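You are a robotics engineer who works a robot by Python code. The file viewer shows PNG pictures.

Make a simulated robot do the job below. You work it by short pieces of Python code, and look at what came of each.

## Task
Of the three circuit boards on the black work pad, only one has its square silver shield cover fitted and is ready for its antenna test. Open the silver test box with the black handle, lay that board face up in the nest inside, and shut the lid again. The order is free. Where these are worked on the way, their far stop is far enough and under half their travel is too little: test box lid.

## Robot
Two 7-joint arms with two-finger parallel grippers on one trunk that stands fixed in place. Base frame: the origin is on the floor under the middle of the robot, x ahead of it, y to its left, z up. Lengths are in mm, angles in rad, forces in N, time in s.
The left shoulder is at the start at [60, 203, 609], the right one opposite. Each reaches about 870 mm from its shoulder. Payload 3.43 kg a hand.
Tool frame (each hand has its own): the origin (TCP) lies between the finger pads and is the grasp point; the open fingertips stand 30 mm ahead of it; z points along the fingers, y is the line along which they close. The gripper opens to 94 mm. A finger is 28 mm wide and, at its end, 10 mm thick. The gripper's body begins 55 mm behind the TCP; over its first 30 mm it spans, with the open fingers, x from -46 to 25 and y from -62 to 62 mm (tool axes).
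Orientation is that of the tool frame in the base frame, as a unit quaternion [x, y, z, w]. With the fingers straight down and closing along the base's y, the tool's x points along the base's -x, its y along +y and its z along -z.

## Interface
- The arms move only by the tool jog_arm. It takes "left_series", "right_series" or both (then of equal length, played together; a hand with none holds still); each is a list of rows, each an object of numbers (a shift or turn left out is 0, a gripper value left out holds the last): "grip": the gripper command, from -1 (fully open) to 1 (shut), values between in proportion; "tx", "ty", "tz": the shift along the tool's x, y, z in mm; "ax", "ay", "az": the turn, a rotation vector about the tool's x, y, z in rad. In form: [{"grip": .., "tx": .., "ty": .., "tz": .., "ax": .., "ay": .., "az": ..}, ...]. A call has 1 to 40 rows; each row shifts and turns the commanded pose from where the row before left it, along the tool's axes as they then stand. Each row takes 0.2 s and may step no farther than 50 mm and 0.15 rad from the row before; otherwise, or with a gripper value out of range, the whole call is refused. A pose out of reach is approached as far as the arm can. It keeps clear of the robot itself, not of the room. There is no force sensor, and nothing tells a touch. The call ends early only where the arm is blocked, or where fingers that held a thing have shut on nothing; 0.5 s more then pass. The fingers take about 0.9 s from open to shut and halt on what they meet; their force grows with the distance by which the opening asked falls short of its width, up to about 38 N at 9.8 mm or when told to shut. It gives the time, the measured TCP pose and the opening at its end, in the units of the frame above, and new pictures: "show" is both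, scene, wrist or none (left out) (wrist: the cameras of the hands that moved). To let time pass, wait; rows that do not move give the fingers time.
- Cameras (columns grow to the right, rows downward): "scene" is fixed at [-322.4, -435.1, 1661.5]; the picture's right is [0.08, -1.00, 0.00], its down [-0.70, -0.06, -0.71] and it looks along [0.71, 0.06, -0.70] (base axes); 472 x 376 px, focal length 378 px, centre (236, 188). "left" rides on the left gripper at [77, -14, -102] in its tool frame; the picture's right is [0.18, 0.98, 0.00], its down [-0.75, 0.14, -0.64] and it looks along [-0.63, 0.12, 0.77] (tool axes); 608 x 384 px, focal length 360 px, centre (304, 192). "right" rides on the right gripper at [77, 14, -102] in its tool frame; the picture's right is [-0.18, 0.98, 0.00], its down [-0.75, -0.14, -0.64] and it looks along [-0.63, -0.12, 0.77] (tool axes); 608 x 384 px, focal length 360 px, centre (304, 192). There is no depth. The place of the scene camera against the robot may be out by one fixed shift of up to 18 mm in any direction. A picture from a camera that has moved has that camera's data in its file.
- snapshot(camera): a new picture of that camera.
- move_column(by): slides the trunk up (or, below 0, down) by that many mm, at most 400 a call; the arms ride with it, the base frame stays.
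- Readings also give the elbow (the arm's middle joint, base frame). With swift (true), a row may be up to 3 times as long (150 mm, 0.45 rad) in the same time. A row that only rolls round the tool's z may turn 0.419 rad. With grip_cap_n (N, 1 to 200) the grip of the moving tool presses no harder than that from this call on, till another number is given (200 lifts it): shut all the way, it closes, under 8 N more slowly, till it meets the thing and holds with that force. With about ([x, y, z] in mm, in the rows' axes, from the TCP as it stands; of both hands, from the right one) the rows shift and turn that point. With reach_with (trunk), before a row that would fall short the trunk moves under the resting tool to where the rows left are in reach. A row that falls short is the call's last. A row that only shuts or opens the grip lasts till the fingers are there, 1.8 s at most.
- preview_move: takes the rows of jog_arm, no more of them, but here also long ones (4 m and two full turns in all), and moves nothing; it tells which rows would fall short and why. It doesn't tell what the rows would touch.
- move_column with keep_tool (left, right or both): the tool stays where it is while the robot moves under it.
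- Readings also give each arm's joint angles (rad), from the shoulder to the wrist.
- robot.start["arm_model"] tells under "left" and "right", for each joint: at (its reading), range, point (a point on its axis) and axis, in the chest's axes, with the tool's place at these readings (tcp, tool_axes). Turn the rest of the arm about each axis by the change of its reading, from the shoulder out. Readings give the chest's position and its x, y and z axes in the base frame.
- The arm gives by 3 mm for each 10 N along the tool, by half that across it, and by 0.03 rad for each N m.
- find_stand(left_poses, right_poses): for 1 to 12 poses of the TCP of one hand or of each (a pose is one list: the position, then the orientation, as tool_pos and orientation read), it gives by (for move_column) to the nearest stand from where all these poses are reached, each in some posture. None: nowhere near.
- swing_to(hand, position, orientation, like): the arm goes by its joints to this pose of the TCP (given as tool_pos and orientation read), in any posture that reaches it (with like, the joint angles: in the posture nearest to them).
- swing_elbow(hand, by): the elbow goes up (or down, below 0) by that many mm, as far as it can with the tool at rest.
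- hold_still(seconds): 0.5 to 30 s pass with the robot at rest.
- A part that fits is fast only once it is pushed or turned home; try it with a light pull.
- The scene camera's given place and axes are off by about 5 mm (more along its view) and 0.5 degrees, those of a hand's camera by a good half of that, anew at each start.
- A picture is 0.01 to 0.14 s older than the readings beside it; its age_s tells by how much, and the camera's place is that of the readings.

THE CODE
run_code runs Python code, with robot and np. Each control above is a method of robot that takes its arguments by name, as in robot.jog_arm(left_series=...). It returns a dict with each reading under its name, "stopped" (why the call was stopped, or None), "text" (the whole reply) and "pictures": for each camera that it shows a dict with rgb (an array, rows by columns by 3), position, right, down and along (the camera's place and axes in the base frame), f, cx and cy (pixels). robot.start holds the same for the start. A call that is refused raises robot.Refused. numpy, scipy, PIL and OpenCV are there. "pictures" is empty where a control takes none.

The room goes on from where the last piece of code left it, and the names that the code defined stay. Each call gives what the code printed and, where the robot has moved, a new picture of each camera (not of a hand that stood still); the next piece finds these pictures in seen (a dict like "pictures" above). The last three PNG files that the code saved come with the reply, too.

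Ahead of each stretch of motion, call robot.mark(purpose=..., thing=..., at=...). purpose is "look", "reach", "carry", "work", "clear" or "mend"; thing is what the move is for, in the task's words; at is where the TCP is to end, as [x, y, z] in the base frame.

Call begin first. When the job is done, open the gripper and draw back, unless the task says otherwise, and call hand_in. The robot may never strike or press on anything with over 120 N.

Request:
begin()

```text
The code runs in /workdir/runs/start0.
time: 0.0
left_tool_pos: [425.0, 202.3, 856.3]
left_orientation: [0.0, 1.0, 0.0, -0.001]
left_grip_width: 93.9
left_joint angles: [-0.367, 0.159, 0.045, 1.232, -0.344, 1.878, 0.328]
left_elbow: [142.8, 284.4, 932.7]
right_tool_pos: [151.5, -474.6, 855.6]
right_orientation: [0.001, 1.0, 0.0, -0.001]
right_grip_width: 94.2
right_joint angles: [1.223, -0.469, 0.147, 1.487, -0.098, 1.808, -1.121]
right_elbow: [26.2, -202.4, 951.0]
trunk travel left (down, up): [-164.0, 86.0]
chest position: [1.5, -0.5, 607.9]
chest axes: [[1.0, 0.0, -0.0012], [0.0, 1.0, 0.0003], [0.0012, -0.0003, 1.0]]
at 0 s; pictures: scene, right, left
```

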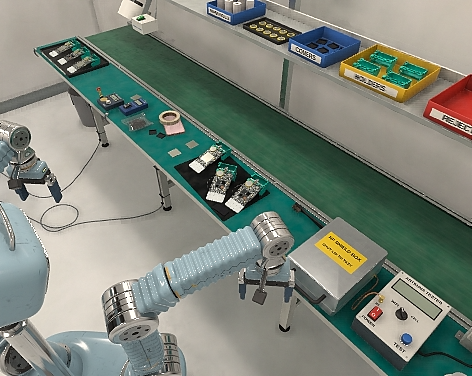

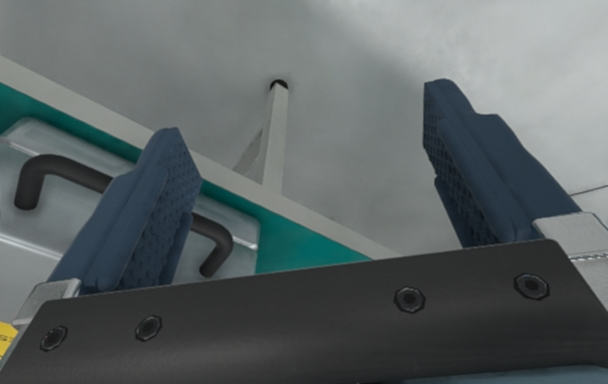

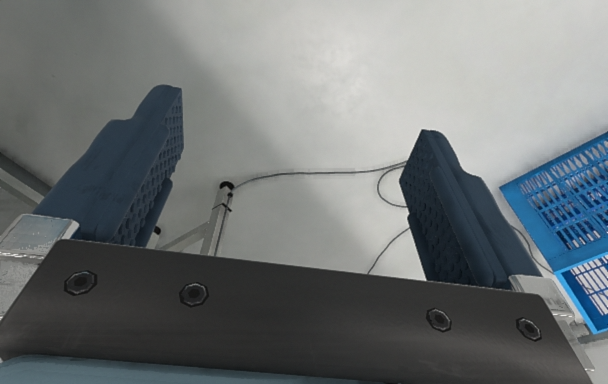

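```python
from PIL import Image
import json
st=robot.start
print(st.keys())
for k,p in st['pictures'].items():
    print(k,{a:(np.round(b,4).tolist() if a!='rgb' else b.shape) for a,b in p.items()})
print(st['arm_model'])
def crop(p,box,s,name):
    im=Image.fromarray(np.asarray(p['rgb']).astype(np.uint8)).crop(box)
    im=im.resize((int(im.width*s),int(im.height*s)),Image.BICUBIC); im.save(name)
sc=st['pictures']['scene']
crop(sc,(160,125,290,235),8,'a.png')
crop(sc,(230,190,460,376),5,'b.png')
crop(sc,(0,0,472,376),2.5,'c.png')
```

```text
dict_keys(['stopped', 'text', 'time', 'left_tool_pos', 'left_orientation', 'left_grip_width', 'left_joint angles', 'left_elbow', 'right_tool_pos', 'right_orientation', 'right_grip_width', 'right_joint angles', 'right_elbow', 'trunk travel left (down, up)', 'chest position', 'chest axes', 'pictures', 'arm_model'])
scene {'position': [-322.4, -435.1, 1661.5], 'right': [0.0796, -0.9968, 0.0], 'down': [-0.7004, -0.0559, -0.7115], 'along': [0.7093, 0.0567, -0.7027], 'f': 377.9, 'cx': 236.0, 'cy': 188.0, 'age_s': 0.034, 'rgb': (376, 472, 3)}
right {'position': [73.3, -460.2, 957.1], 'right': [0.1829, 0.9831, 0.001], 'down': [0.754, -0.141, 0.6415], 'along': [0.6309, -0.1166, -0.7671], 'f': 359.5, 'cx': 304.0, 'cy': 192.0, 'age_s': 0.017, 'rgb': (384, 608, 3)}
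left {'position': [346.8, 188.8, 957.5], 'right': [-0.1829, 0.9831, -0.0002], 'down': [0.7545, 0.1405, 0.6411], 'along': [0.6303, 0.1171, -0.7674], 'f': 359.5, 'cx': 304.0, 'cy': 192.0, 'age_s': 0.04, 'rgb': (384, 608, 3)}
{'left': {'at': [-0.36704, 0.15848, 0.04538, 1.2322, -0.34366, 1.87832, 0.32847], 'range': [[-2.25147, 2.25147], [-1.46608, 2.05949], [-2.56563, 2.56563], [0.03491, 2.56563], [-2.86234, 2.86234], [-2.00713, 2.00713], [-3.00197, 3.00197]], 'point': [[59.4, 147.5, -151.0], [59.3, 203.0, 1.1], [74.3, 232.4, 98.6], [142.5, 285.5, 325.7], [228.0, 269.4, 389.3], [422.2, 203.2, 454.8], [422.3, 203.2, 384.8]], 'axis': [[-0.0011, 0.3432, 0.9393], [0.3592, 0.8767, -0.3199], [-0.1462, -0.2857, -0.9471], [0.4006, 0.8583, -0.3207], [-0.9017, 0.3072, -0.3042], [0.3224, 0.9466, 0.0002], [-0.0015, 0.0003, 1.0]], 'slides': [False, False, False, False, False, False, False], 'tcp': [422.5, 203.1, 249.8], 'tool_axes': [[-1.0, -0.0001, -0.0015], [-0.0001, 1.0, -0.0003], [0.0015, -0.0003, -1.0]]}, 'right': {'at': [1.22348, -0.46932, 0.14591, 1.48737, -0.09844, 1.80746, -1.12102], 'range': [[-2.25147, 2.25147], [-1.46608, 2.05949], [-2.56563, 2.56563], [0.03491, 2.56563], [-2.86234, 2.86234], [-2.00713, 2.00713], [-3.00197, 3.00197]], 'point': [[59.4, -147.2, -150.9], [59.3, -202.6, 1.2], [43.3, -192.9, 102.5], [22.0, -202.7, 344.3], [57.8, -285.3, 403.5], [148.8, -473.9, 454.1], [148.9, -473.9, 384.1]], 'axis': [[0.0011, 0.3426, -0.9395], [0.9402, 0.3198, 0.1177], [-0.1552, 0.094, 0.9834], [0.8861, 0.4534, 0.0964], [0.4224, -0.8754, 0.2352], [0.9006, 0.4348, 0.0009], [0.0012, -0.0003, -1.0]], 'slides': [False, False, False, False, False, False, False], 'tcp': [149.0, -474.0, 249.1], 'tool_axes': [[-1.0, 0.0, -0.0012], [0.0, 1.0, -0.0003], [0.0012, -0.0003, -1.0]]}}
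at 0 s; pictures: a.png, b.png, c.png
```

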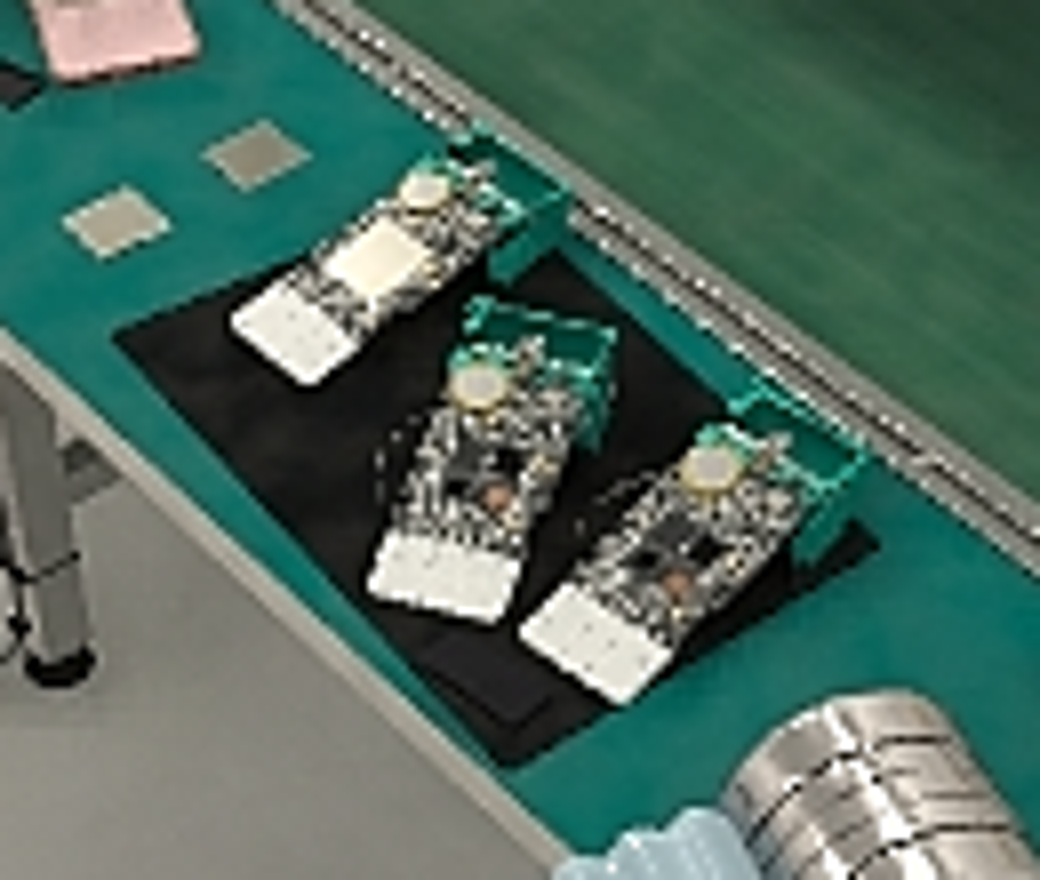

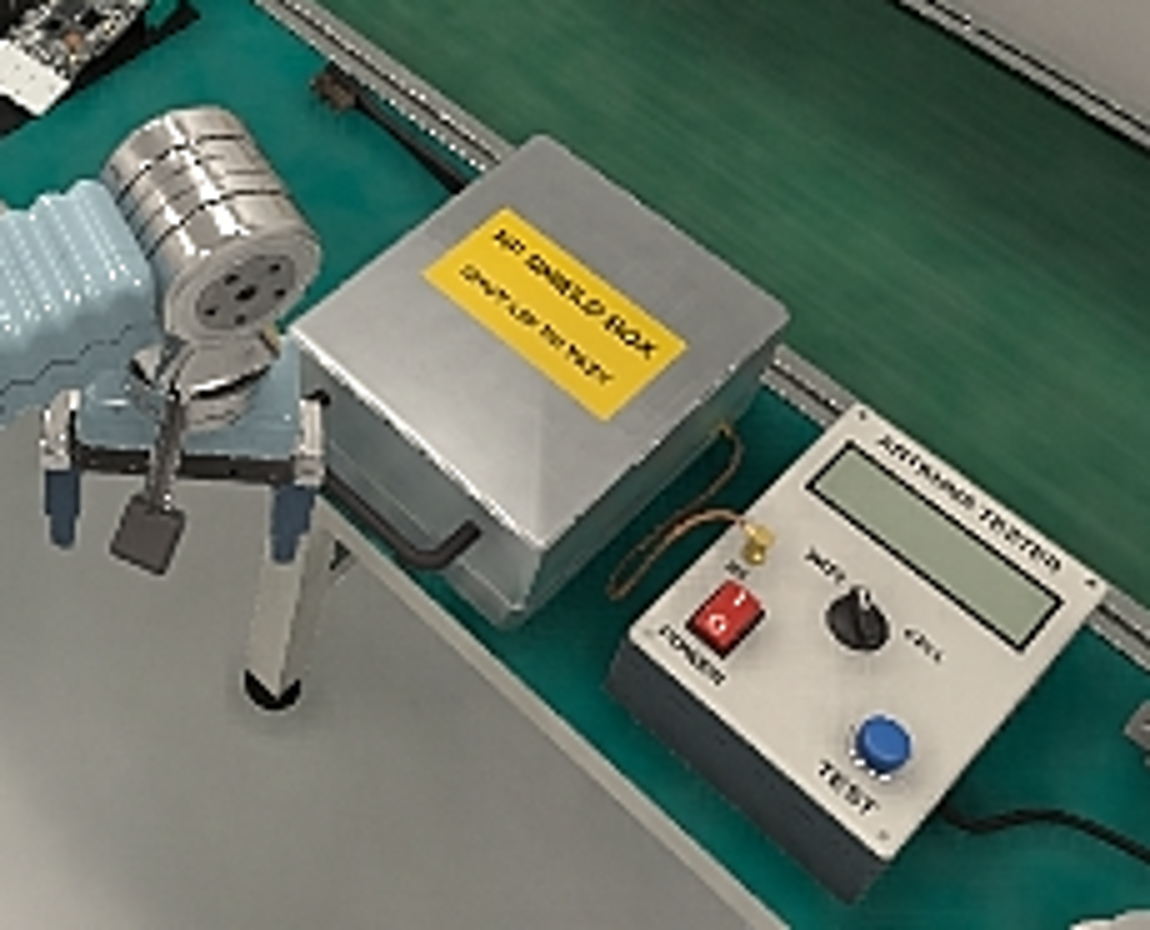

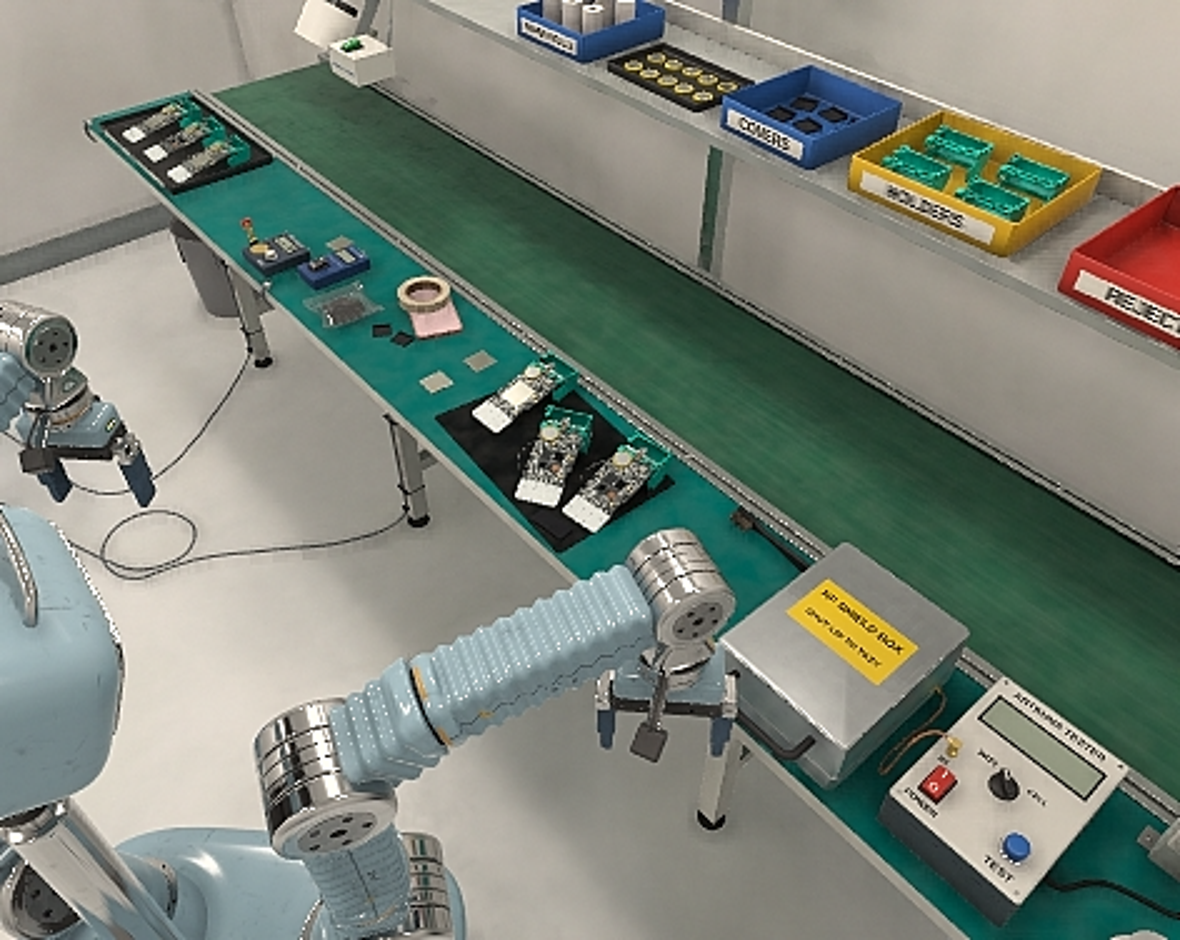

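```python
from scipy.spatial.transform import Rotation as R
def ray(p,u,v):
    d=np.array(p['along'])+np.array(p['right'])*(u-p['cx'])/p['f']+np.array(p['down'])*(v-p['cy'])/p['f']
    return np.array(p['position'],float),d/np.linalg.norm(d)
def onz(p,u,v,z):
    o,d=ray(p,u,v); return o+d*(z-o[2])/d[2]
def proj(p,X):
    d=np.array(X,float)-np.array(p['position']); a=d@np.array(p['along'])
    return np.array([p['cx']+p['f']*(d@np.array(p['right']))/a,p['cy']+p['f']*(d@np.array(p['down']))/a])
def tri(*obs):
    A=np.zeros((3,3));b=np.zeros(3);rs=[]
    for p,u,v in obs:
        o,d=ray(p,u,v);M=np.eye(3)-np.outer(d,d);A+=M;b+=M@o;rs.append((o,M))
    X=np.linalg.solve(A,b)
    return np.round(X,1),[round(float(np.linalg.norm(M@(X-o))),1) for o,M in rs]
rc=st['pictures']['right']; lc=st['pictures']['left']
print('root -y',tri((sc,324,295.6),(rc,26,203)))
print('root +y',tri((sc,294.4,269.6),(rc,208,272)))
print('foot',tri((sc,284.5,327.5),(rc,279,86)))
print('foot2',tri((sc,167.3,208),(lc,227,187)))
crop(rc,(0,40,320,384),3.5,'a.png')
crop(sc,(270,205,400,325),9,'b.png')
```

```text
root -y (array([ 162. , -610.9,  829.6]), [1.1, 1.1])
root +y (array([ 229.5, -543. ,  829.3]), [2.6, 2.6])
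foot (array([ 424.6, -585.9,  102.4]), [3.3, 3.3])
foot2 (array([1115.2,   77.4,   47.8]), [2.9, 2.9])
at 0 s; pictures: a.png, b.png
```

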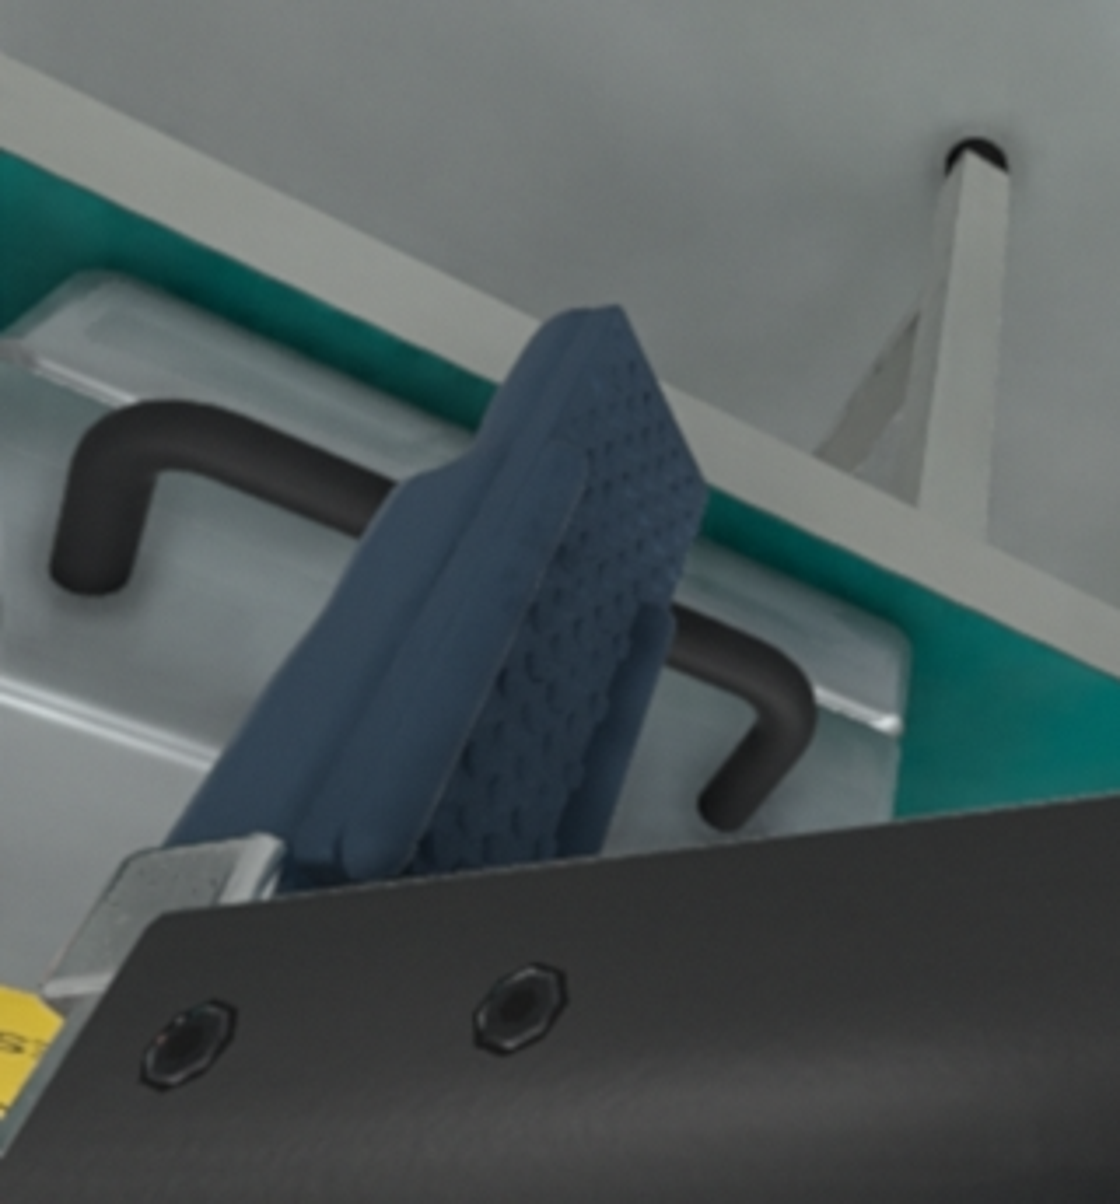

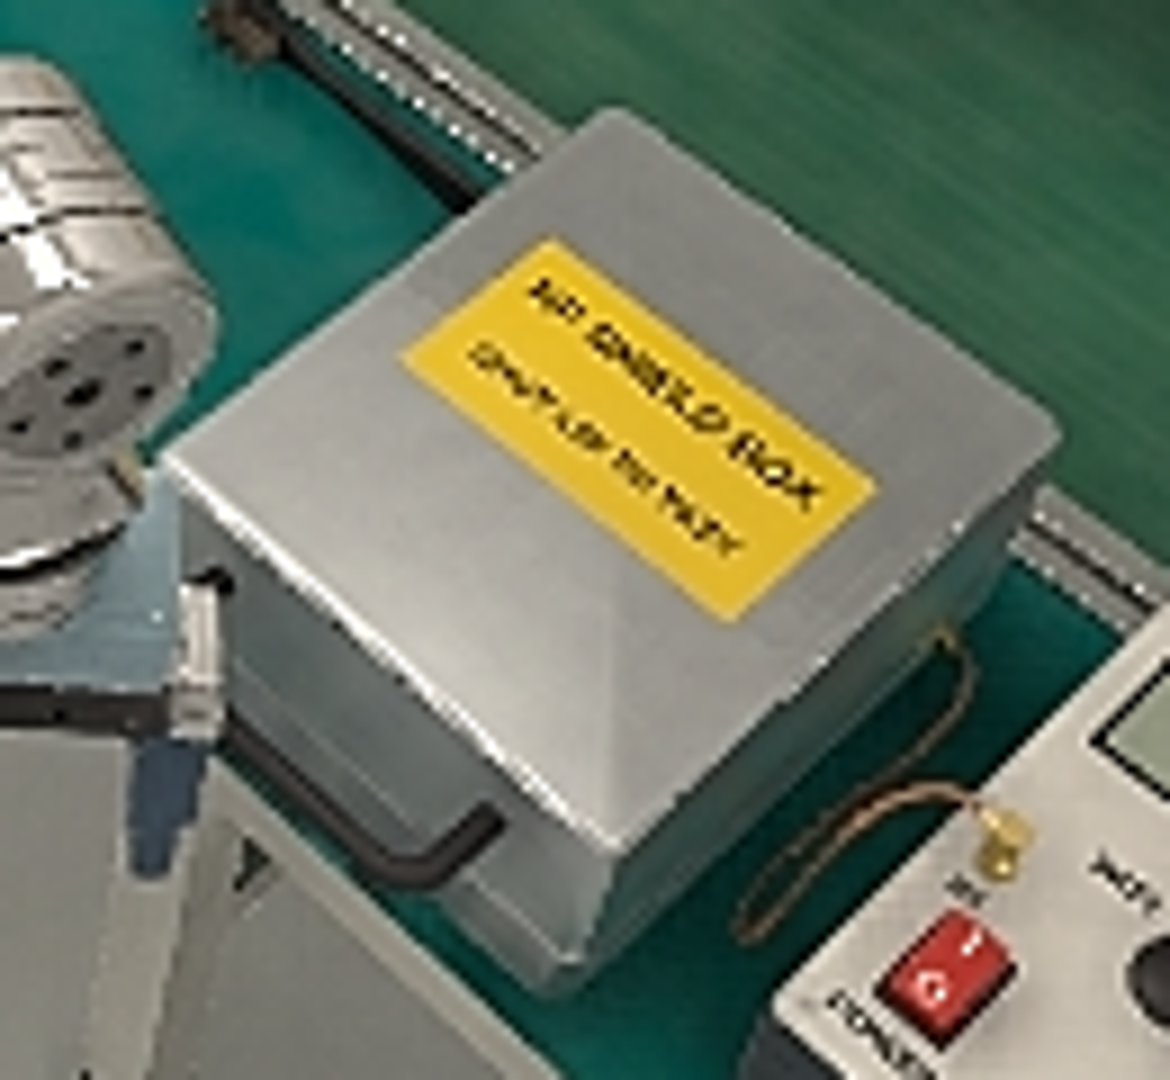

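```python
from PIL import ImageDraw
def overlay(p,pts,box,s,name,lines=()):
    im=Image.fromarray(np.asarray(p['rgb']).astype(np.uint8)).crop(box)
    im=im.resize((int(im.width*s),int(im.height*s)),Image.BICUBIC); d=ImageDraw.Draw(im)
    f=lambda X:tuple((proj(p,X)-np.array(box[:2]))*s)
    for X in pts:
        u,v=f(X); d.ellipse((u-3,v-3,u+3,v+3),outline=(255,0,0))
    for L in lines:
        d.line([f(X) for X in L],fill=(255,0,255),width=1)
    im.save(name)
def tips(pos,q,w):
    Rm=R.from_quat(q).as_matrix();L=[]
    for s in(-1,1):
        L.append([np.array(pos)+Rm@np.array([x,s*(w/2+t),30]) for x,t in((-14,0),(14,0),(14,10),(-14,10),(-14,0))])
    return L
overlay(sc,[],(225,250,315,320),10,'a.png',tips(st['right_tool_pos'],st['right_orientation'],94))
overlay(sc,[],(0,150,90,220),10,'b.png',tips(st['left_tool_pos'],st['left_orientation'],94))
overlay(rc,[],(0,0,608,384),2,'c.png',tips(st['right_tool_pos'],st['right_orientation'],94))
```

```text
at 0 s; pictures: a.png, b.png, c.png
```

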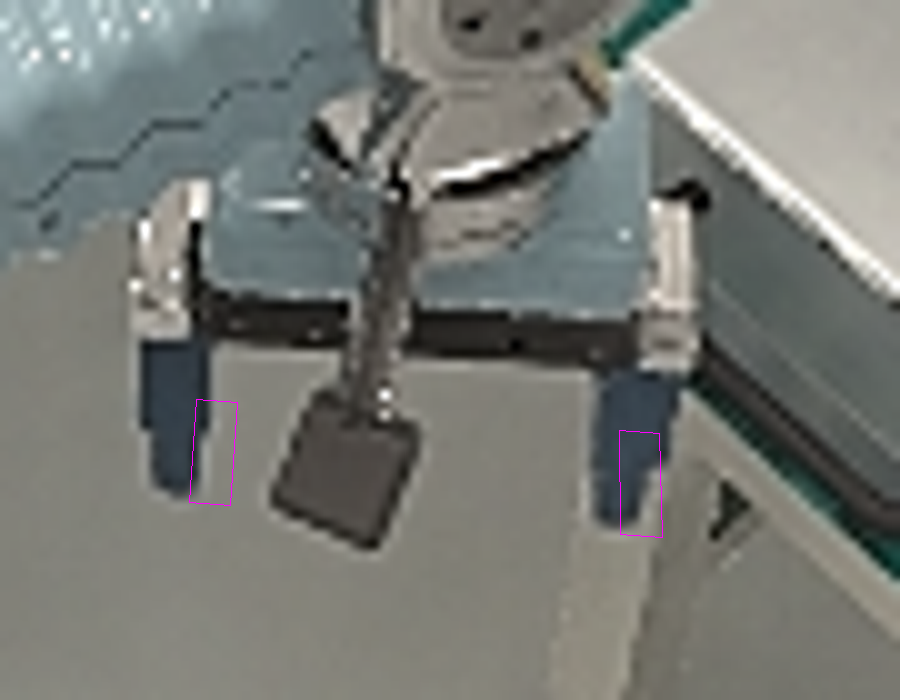

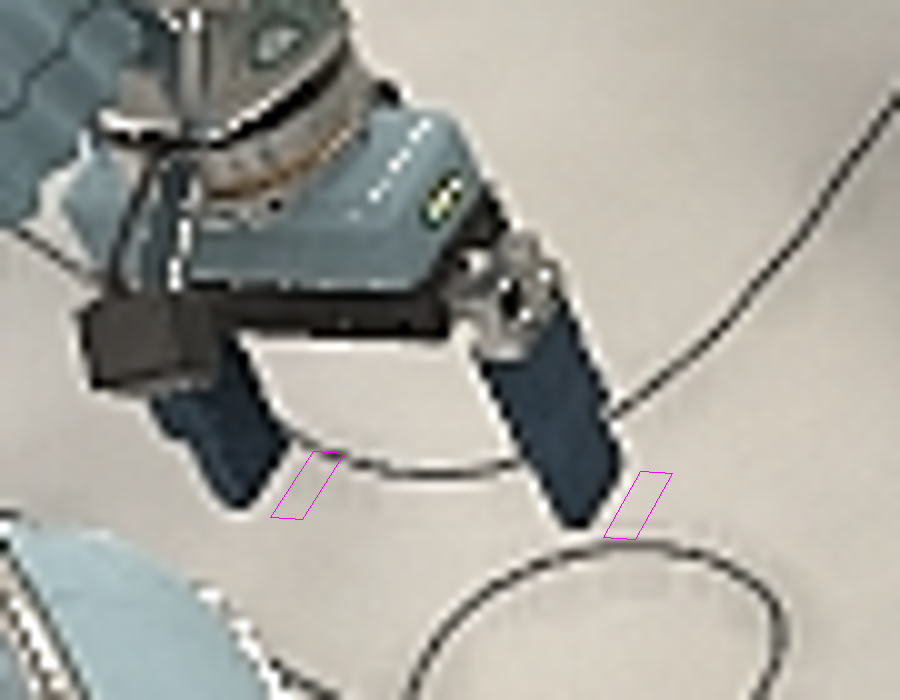

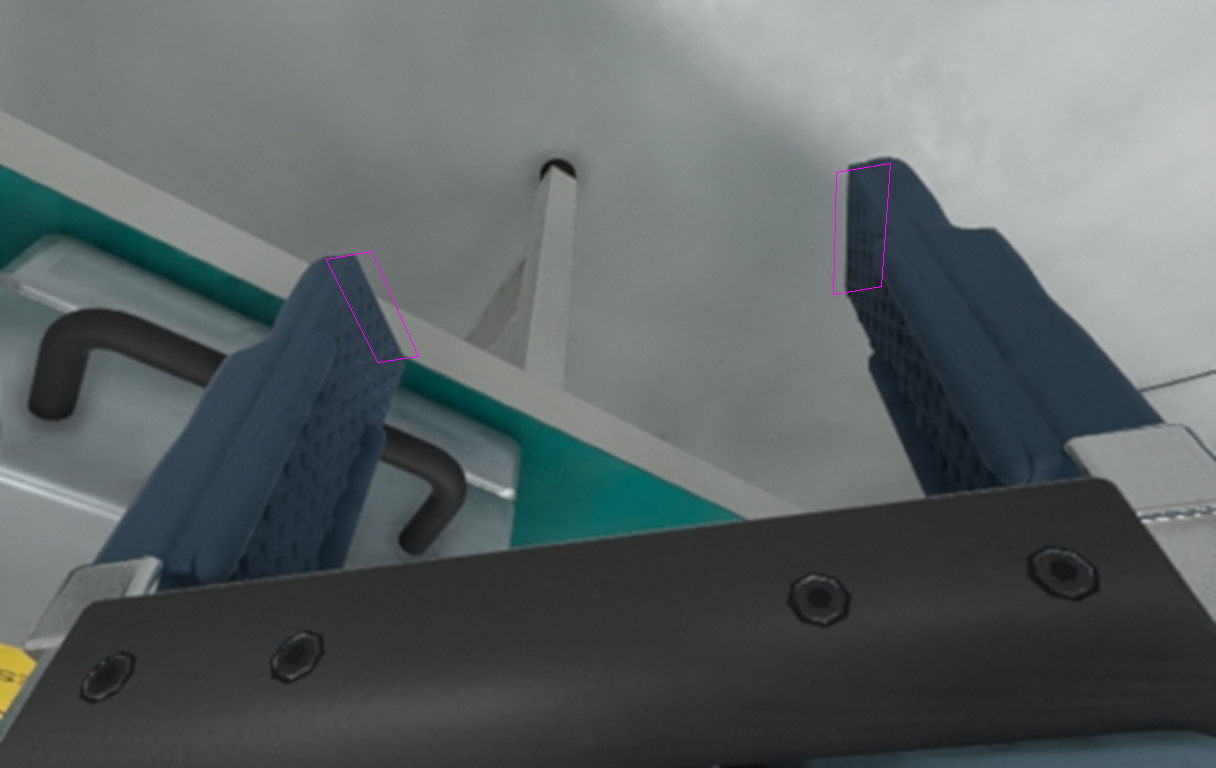

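```python
shift=8.5*np.array(sc['right'])+4.5*np.array(sc['down'])+10*np.array(sc['along'])
def fixs(p):
    q=dict(p); q['position']=np.array(p['position'])+shift; return q
S=fixs(sc)
b9=lambda x,y:(270+x/9,205+y/9)
r35=lambda x,y:(x/3.5,40+y/3.5)
print('root -y',tri((S,*b9(492,815)),(rc,*r35(90,572))))
print('root +y',tri((S,*b9(222,580)),(rc,*r35(723,808))))
print('bend -y',tri((S,*b9(412,872)),(rc,*r35(140,440))))
print('seam -y',tri((S,*b9(570,962)),(rc,*r35(8,350))))
print('bottom -y',tri((S,*b9(552,995)),(rc,*r35(90,270))))
print('label',tri((S,*b9(400,357)),(rc,*r35(70,1020))))
print('foot',tri((S,284.5,327.5),(rc,279,86)))
for z in (845,850,855,860):
    c=[onz(S,*b9(*q),z) for q in((155,458),(615,100),(1068,430),(618,855))]
    print(z,np.round(c,0).tolist(),[round(np.linalg.norm(c[i]-c[(i+1)%4])) for i in range(4)])
# table edge
for z in (740,750,760,770):
    a,b=onz(rc,0,83,z),onz(rc,372,259,z)
    c,d=onz(S,*b9(215,757),z),onz(S,*b9(560,1078),z)
    e=onz(S,160,166,z)
    n=np.cross(b-a,[0,0,1]);n/=np.linalg.norm(n)
    print(z,np.round(n,3),(a@n).round(),(c@n).round(),(d@n).round(),(e@n).round())
```

```text
root -y (array([ 166.6, -620.2,  821.5]), [0.2, 0.2])
root +y (array([ 235.7, -550.1,  820.9]), [0.1, 0.1])
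bend -y (array([ 146.9, -597.3,  822.5]), [0.6, 0.6])
seam -y (array([ 147. , -646. ,  783.1]), [0.7, 0.7])
bottom -y (array([ 146.2, -644.5,  761.9]), [0.9, 0.9])
label (array([ 224.7, -600.5,  891.7]), [34.0, 34.0])
foot (array([ 452.9, -597.3,   38.7]), [0.8, 0.8])
845 [[259.0, -529.0, 845.0], [406.0, -675.0, 845.0], [290.0, -791.0, 845.0], [144.0, -647.0, 845.0]] [207, 164, 205, 165]
850 [[256.0, -529.0, 850.0], [402.0, -674.0, 850.0], [286.0, -789.0, 850.0], [141.0, -646.0, 850.0]] [206, 163, 204, 164]
855 [[252.0, -528.0, 855.0], [397.0, -672.0, 855.0], [282.0, -787.0, 855.0], [138.0, -644.0, 855.0]] [205, 162, 202, 163]
860 [[248.0, -528.0, 860.0], [393.0, -671.0, 860.0], [278.0, -784.0, 860.0], [136.0, -643.0, 860.0]] [204, 161, 201, 162]
740 [ 0.714 -0.7    0.   ] 557.0 552.0 551.0 554.0
750 [ 0.714 -0.7    0.   ] 549.0 547.0 545.0 549.0
760 [ 0.714 -0.7    0.   ] 541.0 542.0 540.0 544.0
770 [ 0.714 -0.7    0.   ] 532.0 536.0 535.0 539.0
at 0 s; pictures: none, as the robot has not moved
```

```python
ang=np.arctan2(-0.702,0.712)
N=np.array([np.cos(ang),np.sin(ang),0]);E=np.array([-np.sin(ang),np.cos(ang),0]);Z=np.array([0,0,1.])
B=lambda n,e,z:N*n+E*e+Z*z
toB=lambda X:np.round([np.dot(X,N),np.dot(X,E),X[2]],1)
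for q in((250,448),(370,507),(690,630),(750,660)):
    print('bar',toB(onz(rc,*r35(*q),821.5)))
a8=lambda x,y:(160+x/8,125+y/8)
for q in((230,320),(312,386),(285,283),(362,345),(475,128),(568,190),(378,258)):
    print('board',toB(onz(S,*a8(*q),780)),onz(S,*a8(*q),780).round())
e0=-275.4
def boxlines(n0=554,n1=759,w=82):
    L=[[B(n,e0+s*w,z) for n,s in((n0,-1),(n0,1),(n1,1),(n1,-1),(n0,-1))] for z in(760,783,848)]
    L.append([B(554,e0-49,821.5),B(520,e0-49,821.5),B(520,e0+49,821.5),B(554,e0+49,821.5)])
    return L
overlay(S,[],(270,205,400,325),9,'a.png',boxlines())
overlay(rc,[],(0,40,320,384),3,'b.png',boxlines())
def Rh(phi,s=-1):
    z=N*np.cos(phi)-Z*np.sin(phi);x=s*E;return np.column_stack([x,np.cross(z,x),z])
def Rdown(x):
    x=np.array(x,float);x/=np.linalg.norm(x);return np.column_stack([x,np.cross(-Z,x),-Z])
hinge=np.array([759,783.]);bar0=np.array([520,821.5])
def barat(a):
    d=bar0-hinge;c,s=np.cos(a),np.sin(a);return hinge+np.array([d[0]*c+d[1]*s,-d[0]*s+d[1]*c])
def hpose(a,phi,s=-1,dep=12,e=e0):
    b=barat(np.radians(a));Rm=Rh(np.radians(phi),s);return B(b[0],e,b[1])-dep*Rm[:,2],Rm
pl=lambda P:list(map(float,P[0]))+list(map(float,R.from_matrix(P[1]).as_quat()))
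for s in(-1,1):
  for phi in(15,25):
    print(s,phi,robot.find_stand(right_poses=[pl(hpose(a,phi,s)) for a in(0,30,60,90,105)])['text'])
print(robot.find_stand(right_poses=[pl((onz(S,*a8(378,258),780)+Z*z,Rdown(-N))) for z in(15,80)]+[pl((B(655,e0,z),Rdown(-N))) for z in (800,880)])['text'])
```

```text
bar [ 517.6 -310.5  821.5]
bar [ 519.1 -294.6  821.5]
bar [ 516.5 -248.4  821.5]
bar [ 517.4 -238.2  821.5]
board [611.7 323.4 780. ] [ 663. -199.  780.]
board [613.1 265.7 780. ] [ 623. -241.  780.]
board [644.7 327.7 780. ] [ 689. -219.  780.]
board [645.3 272.6 780. ] [ 651. -259.  780.]
board [778.8 359.5 780. ] [ 807. -291.  780.]
board [781.9 295.7 780. ] [ 764. -338.  780.]
board [686.4 314.4 780. ] [ 709. -258.  780.]
-1 15 by: None
-1 25 by: None
1 15 by: None
1 25 by: None
by: None
at 0 s; pictures: scene, a.png, b.png
```

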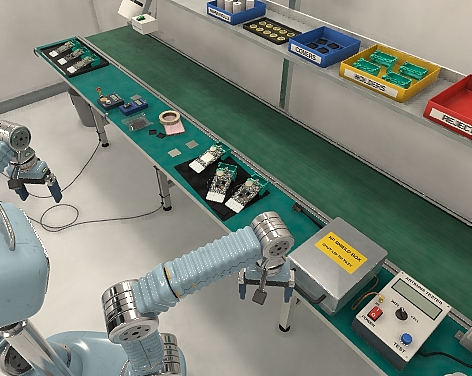

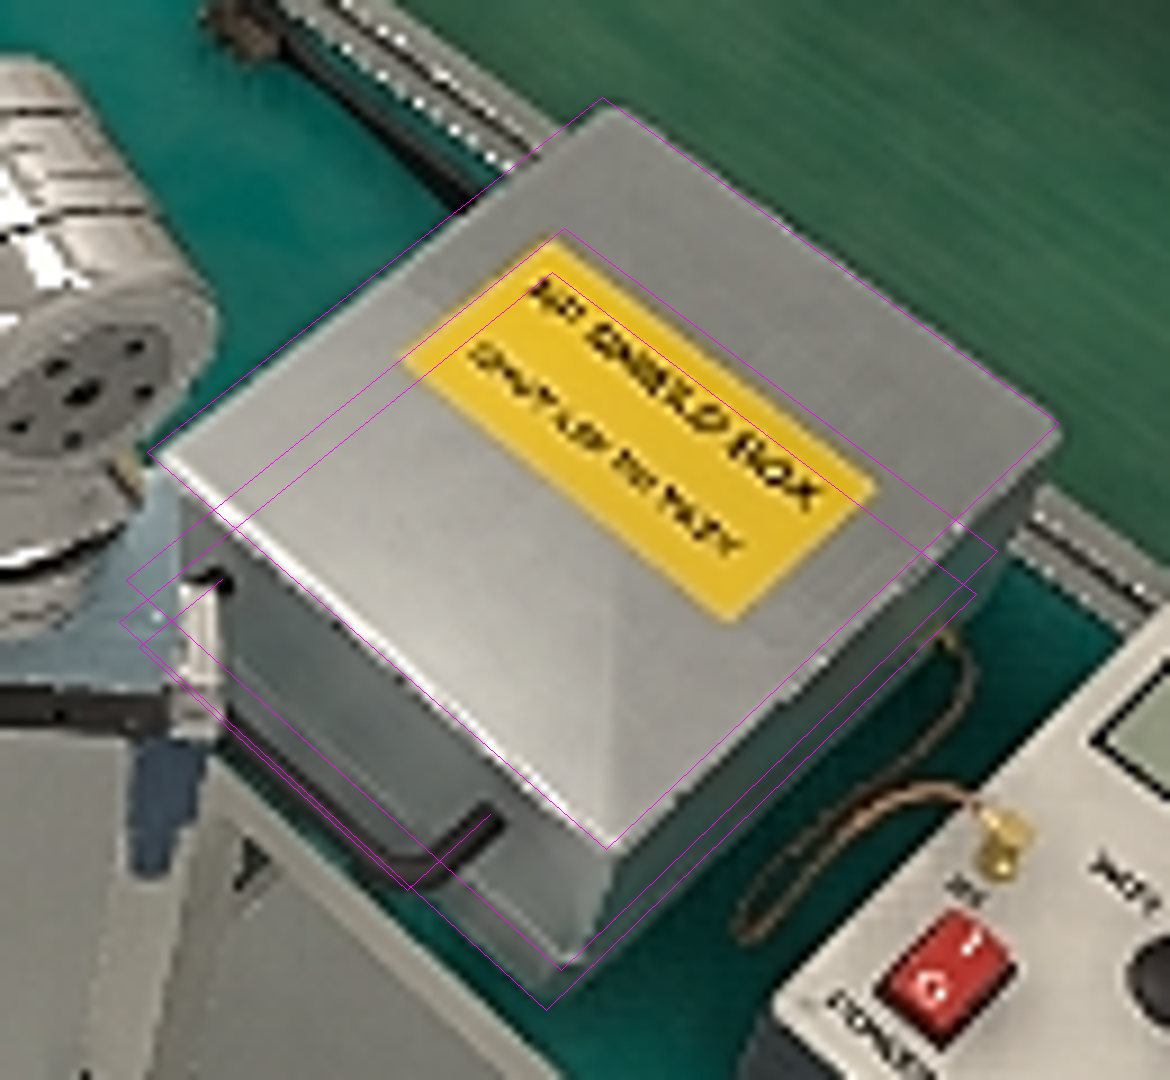

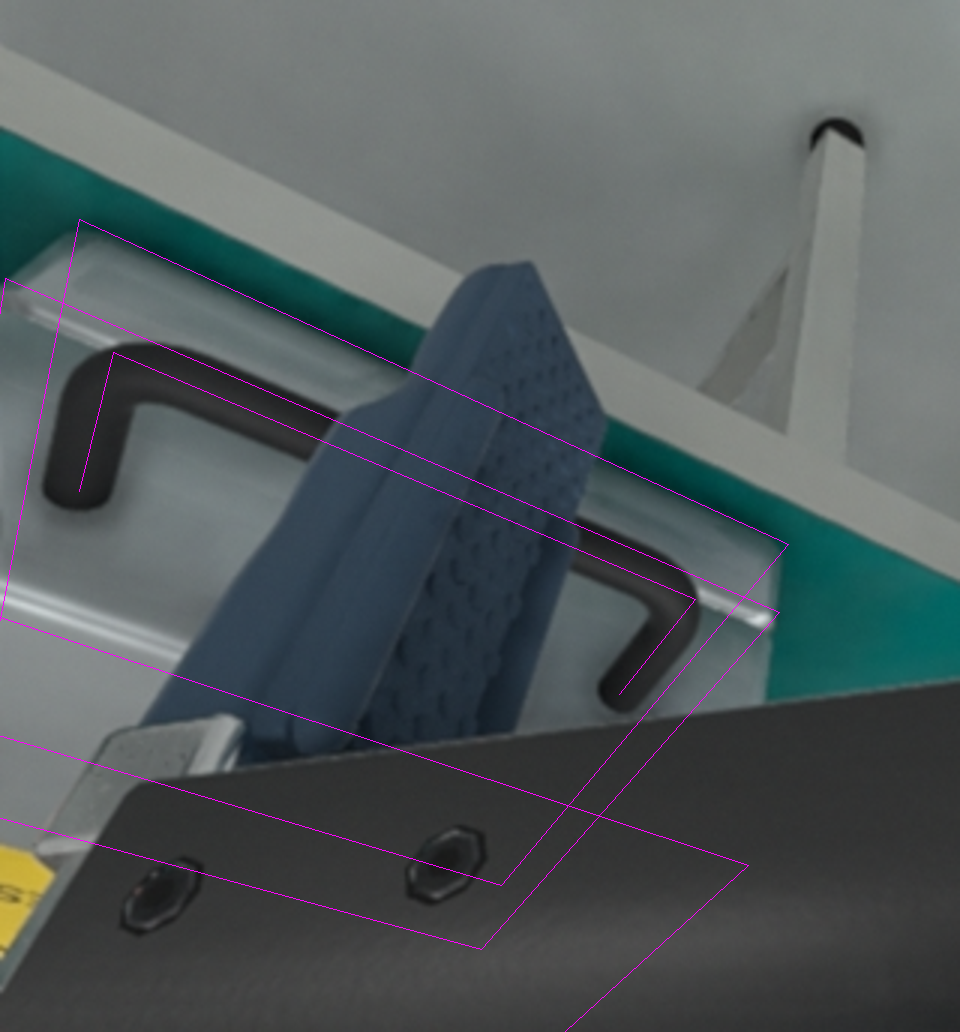

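```python
from scipy.optimize import least_squares
AM=st['arm_model']
def fk(q,dz=0,hand='right',full=False):
    m=AM[hand];T=np.eye(3);t=np.zeros(3);pts=[]
    for i in range(7):
        p=np.array(m['point'][i]);a=np.array(m['axis'][i]);a=a/np.linalg.norm(a)
        pts.append(T@p+t)
        Ri=R.from_rotvec(a*(q[i]-m['at'][i])).as_matrix()
        t=t+T@(p-Ri@p);T=T@Ri
    C=np.array(st['chest axes']).T;c=np.array(st['chest position'])+Z*dz
    pos=C@(T@np.array(m['tcp'])+t)+c;Rm=C@T@np.array(m['tool_axes']).T
    return (pos,Rm,[C@p+c for p in pts]) if full else (pos,Rm)
def ik(P,q0,dz=0,hand='right',w=0.3):
    rg=np.array(AM[hand]['range']);lo,hi=rg[:,0]+.03,rg[:,1]-.03
    q0=np.clip(q0,lo+1e-4,hi-1e-4)
    def f(q):
        p,Rm=fk(q,dz,hand);return np.r_[p-P[0],200*R.from_matrix(P[1].T@Rm).as_rotvec(),w*(q-q0)]
    r=least_squares(f,q0,bounds=(lo,hi),max_nfev=60);return r.x,np.linalg.norm(r.fun[:6])
q0=np.array(st['right_joint angles'])
for s in(-1,1):
  for phi in(25,):
    q=q0
    for a in(0,30,60,90,105):
        q,err=ik(hpose(a,phi,s),q,80);print(s,phi,a,q.round(2),round(err,1),robot.find_stand(right_poses=[pl(hpose(a,phi,s))])['text'])
for P in [(onz(S,*a8(378,258),780)+Z*z,Rdown(-N)) for z in(15,80)]+[(B(655,e0,z),Rdown(-N)) for z in (800,880)]:
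    q,err=ik(P,q0,80);print(q.round(2),round(err,1),robot.find_stand(right_poses=[pl(P)])['text'])
```

```text
-1 25 0 [ 0.5  -0.92 -0.46  2.38 -0.53  0.24 -1.65] 0.0 by: 0.0
-1 25 30 [ 0.44 -0.75 -0.32  1.98 -0.45  0.51 -1.61] 0.0 by: 0.0
-1 25 60 [ 0.31 -0.42 -0.39  1.5  -0.36  0.65 -1.65] 0.0 by: 0.0
-1 25 90 [ 0.52  0.05 -0.47  0.97  0.2   0.75 -1.97] 0.0 by: None
-1 25 105 [ 0.7   0.3  -0.42  0.64  0.37  0.84 -1.99] 0.0 by: None
1 25 0 [ 1.64 -0.68 -0.05  2.38  1.41  0.81 -0.25] 0.0 by: 0.0
1 25 30 [ 1.78 -0.65  0.11  1.98  1.2   0.91  0.21] 0.0 by: 0.0
1 25 60 [ 1.95 -0.43  0.41  1.5   1.03  0.89  0.57] 0.0 by: 0.0
1 25 90 [1.49 0.05 0.59 0.96 0.06 0.75 1.24] 0.0 by: None
1 25 105 [ 1.19  0.3   0.49  0.64 -0.22  0.83  1.35] 0.0 by: None
[-0.05  1.01  0.35  0.22 -0.7   1.8   0.77] 41.8 by: None
[-0.09  0.93  0.33  0.22 -0.7   1.81  0.77] 64.4 by: None
[ 1.08  0.14  0.12  1.16 -0.22  1.54 -0.21] 0.0 by: None
[ 1.    0.22  0.1   0.78 -0.24  1.85 -0.23] 0.0 by: None
at 0 s; pictures: scene
```

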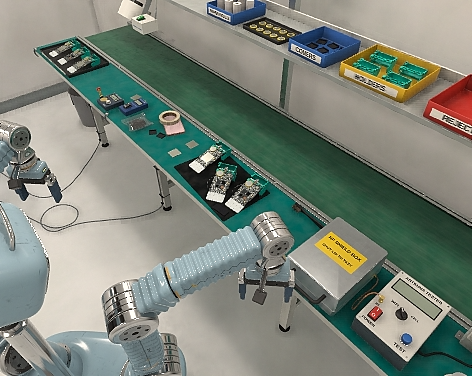

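```python
def cur(r):
    return np.array(r['right_tool_pos'],float),R.from_quat(r['right_orientation']).as_matrix()
def row(A,Bp,g=None):
    t=A[1].T@(Bp[0]-A[0]);a=R.from_matrix(A[1].T@Bp[1]).as_rotvec()
    d=dict(tx=float(t[0]),ty=float(t[1]),tz=float(t[2]),ax=float(a[0]),ay=float(a[1]),az=float(a[2]))
    if g is not None:d['grip']=float(g)
    return d
def rows(P0,Ps,gs=None):
    out=[]
    for i,P in enumerate(Ps):
        out.append(row(P0,P,None if gs is None else gs[i]));P0=P
    return out
P0=cur(st)
for s in (-1,1):
    print(robot.preview_move(right_series=rows(P0,[hpose(a,25,s) for a in range(0,111,10)]))['text'])
def Rtilt(t,yaw=0,roll=0):
    ax=N*np.cos(yaw)+E*np.sin(yaw)
    z=ax*np.sin(t)-Z*np.cos(t);x=-ax*np.cos(t)-Z*np.sin(t)
    return R.from_rotvec(ax*roll).as_matrix()@np.column_stack([x,np.cross(z,x),z])
for t in(20,30,40,50):
    for z in(790,850):
        P=(B(680,313,z),Rtilt(np.radians(t),0.17))
        q,err=ik(P,q0,85);print(t,z,q.round(2),round(err,1),robot.find_stand(right_poses=[pl(P)])['text'],robot.preview_move(right_series=rows(P0,[P]))['text'])
```

```text
right hand would fall short: row 10, 11, 12 (row 10: the arm is stretched; short by 24.0 mm and 0.0 rad; no clear posture reaches the last pose from here; with reach_with the robot looks for a place from which the rows are in reach)
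right hand would fall short: row 10, 11, 12 (row 10: the arm is stretched; short by 24.0 mm and 0.0 rad; no clear posture reaches the last pose from here; with reach_with the robot looks for a place from which the rows are in reach)
20 790 [-0.12  0.86  0.08  0.58 -0.64  1.49  0.71] 0.0 by: None right hand would fall short: row 1 (row 1: the arm is stretched; short by 50.0 mm and 0.052 rad; no clear posture reaches the last pose from here; it does with the tool turned by [0.07, -0.506, 0.122] rad about the base axes; with reach_with the robot looks for a place from which the rows are in reach)
20 850 [-0.13  0.97  0.52  0.22 -1.07  1.71  0.62] 12.6 by: None right hand would fall short: row 1 (row 1: the arm is stretched; short by 106.0 mm and 0.122 rad; no clear posture reaches the last pose from here; with reach_with the robot looks for a place from which the rows are in reach)
30 790 [-0.11  0.71  0.15  0.93 -0.84  1.25  0.91] 0.0 by: None every row is in reach
30 850 [-0.2   0.78  0.05  0.61 -0.74  1.43  0.74] 0.0 by: None right hand would fall short: row 1 (row 1: the arm is stretched; short by 58.0 mm and 0.087 rad; no clear posture reaches the last pose from here; it does with the tool turned by [0.052, -0.489, 0.192] rad about the base axes; with reach_with the robot looks for a place from which the rows are in reach)
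40 790 [-0.11  0.62  0.16  1.16 -1.05  1.09  1.11] 0.0 by: None every row is in reach
40 850 [-0.13  0.64  0.22  0.95 -1.03  1.24  0.97] 0.0 by: None right hand would fall short: row 1 (row 1: the arm is stretched; short by 5.0 mm and 0.0 rad; the last pose is in reach with the trunk moved by 50.0 mm; with reach_with the robot looks for a place from which the rows are in reach)
50 790 [-0.05  0.58  0.27  1.33 -1.36  1.02  1.36] 0.0 by: 0.0 every row is in reach
50 850 [-0.15  0.57  0.19  1.17 -1.22  1.09  1.18] 0.0 by: None every row is in reach
at 0 s; pictures: scene
```

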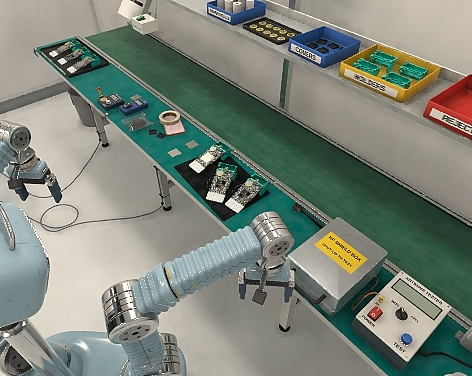

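```python
from scipy.spatial.transform import Slerp, RotationSpline
from scipy.interpolate import PchipInterpolator
def path(W,vmax=40,wmax=0.13,nmin=2):
    d=[max(np.linalg.norm(b[0]-a[0])/vmax,R.from_matrix(a[1].T@b[1]).magnitude()/wmax,1e-3) for a,b in zip(W,W[1:])]
    s=np.r_[0,np.cumsum(d)]
    pp=PchipInterpolator(s,np.array([[w[0]@N,w[0]@E,w[0][2]] for w in W]));sl=Slerp(s,R.from_matrix(np.array([w[1] for w in W])))
    n=max(nmin,int(np.ceil(s[-1]+1.2)))
    while True:
        v=np.minimum(1,np.minimum(np.arange(1,n+1),np.arange(n,0,-1))/2.3);u=np.minimum(np.cumsum(v)/v.sum()*s[-1],s[-1])
        Ps=[(B(*pp(x)),sl(x).as_matrix()) for x in u];Q=[W[0]]+Ps
        if all(np.linalg.norm(b[0]-a[0])<49 and R.from_matrix(a[1].T@b[1]).magnitude()<0.148 for a,b in zip(Q,Q[1:])):return Ps
        n+=1
gw=lambda w:1-2*w/94
def rep(r):
    P=cur(r);print(r['stopped'],'tcp',toB(P[0]),'z',np.round([P[1][:,2]@N,P[1][:,2]@E,P[1][2,2]],3),'w',r['right_grip_width'],'q',r['right_joint angles'],'chest',r['chest position'],'elbow',toB(r['right_elbow']))
bar0=np.array([518,821.5])
pre=hpose(0,25,-1,dep=60)
robot.mark(purpose='reach',thing='black handle of the test box lid',at=pre[0].tolist())
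r=robot.move_column(by=84);rep(r)
v1=robot.snapshot(camera='right')['pictures']['right']
Ps=path([cur(r),pre]);rw=rows(cur(r),Ps,np.linspace(-0.9,gw(40),len(Ps)))
pv=robot.preview_move(right_series=rw)['text'];print(len(rw),pv)
if 'every row' in pv:
    r=robot.jog_arm(right_series=rw);rep(r)
```

```text
None tcp [ 440.7 -233.2  938.5] z [-0.001 -0.001 -1.   ] w 94.2 q [1.227, -0.469, 0.147, 1.487, -0.098, 1.806, -1.122] chest [0.5, 0.4, 691.1] elbow [ 158.3 -128.1 1036.3]
12 every row is in reach
None tcp [ 463.6 -273.8  848.7] z [ 0.907  0.007 -0.422] w 40.3 q [0.595, -1.061, -0.398, 2.386, -0.3, 0.38, -1.869] chest [0.0, 0.6, 691.5] elbow [ -38.1 -223.9  927.5]
at 5 s; pictures: scene, right, left
```

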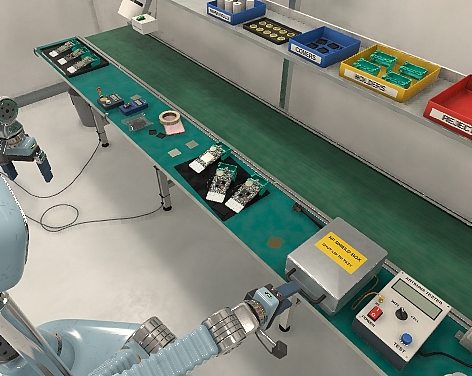

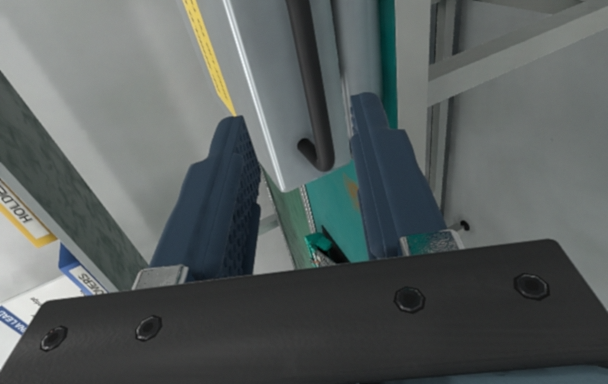

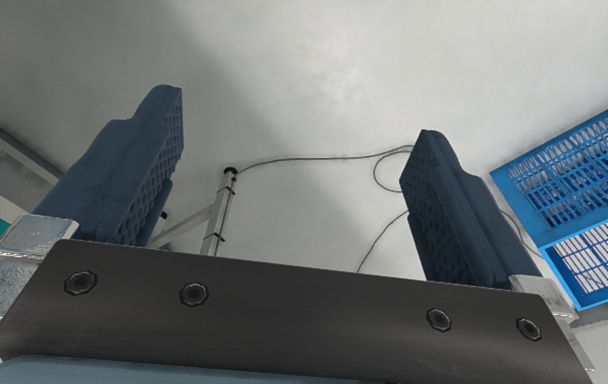

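```python
v2=seen['right'];S2=fixs(seen['scene'])
def boxlines(n0=554,n1=759,w=82,zt=848,zs=783,zb=760):
    L=[[B(n,e0+s*w,z) for n,s in((n0,-1),(n0,1),(n1,1),(n1,-1),(n0,-1))] for z in(zb,zs,zt)]
    L.append([B(n0,e0-49,bar0[1]),B(bar0[0],e0-49,bar0[1]),B(bar0[0],e0+49,bar0[1]),B(n0,e0+49,bar0[1])])
    return L
overlay(v2,[],(160,0,460,280),4,'a.png',boxlines())
overlay(v1,[],(0,0,360,300),3.5,'b.png',boxlines())
overlay(S2,[],(270,205,400,325),9,'c.png',boxlines()+tips(r['right_tool_pos'],r['right_orientation'],44))
```

```text
at 5 s; pictures: a.png, b.png, c.png
```

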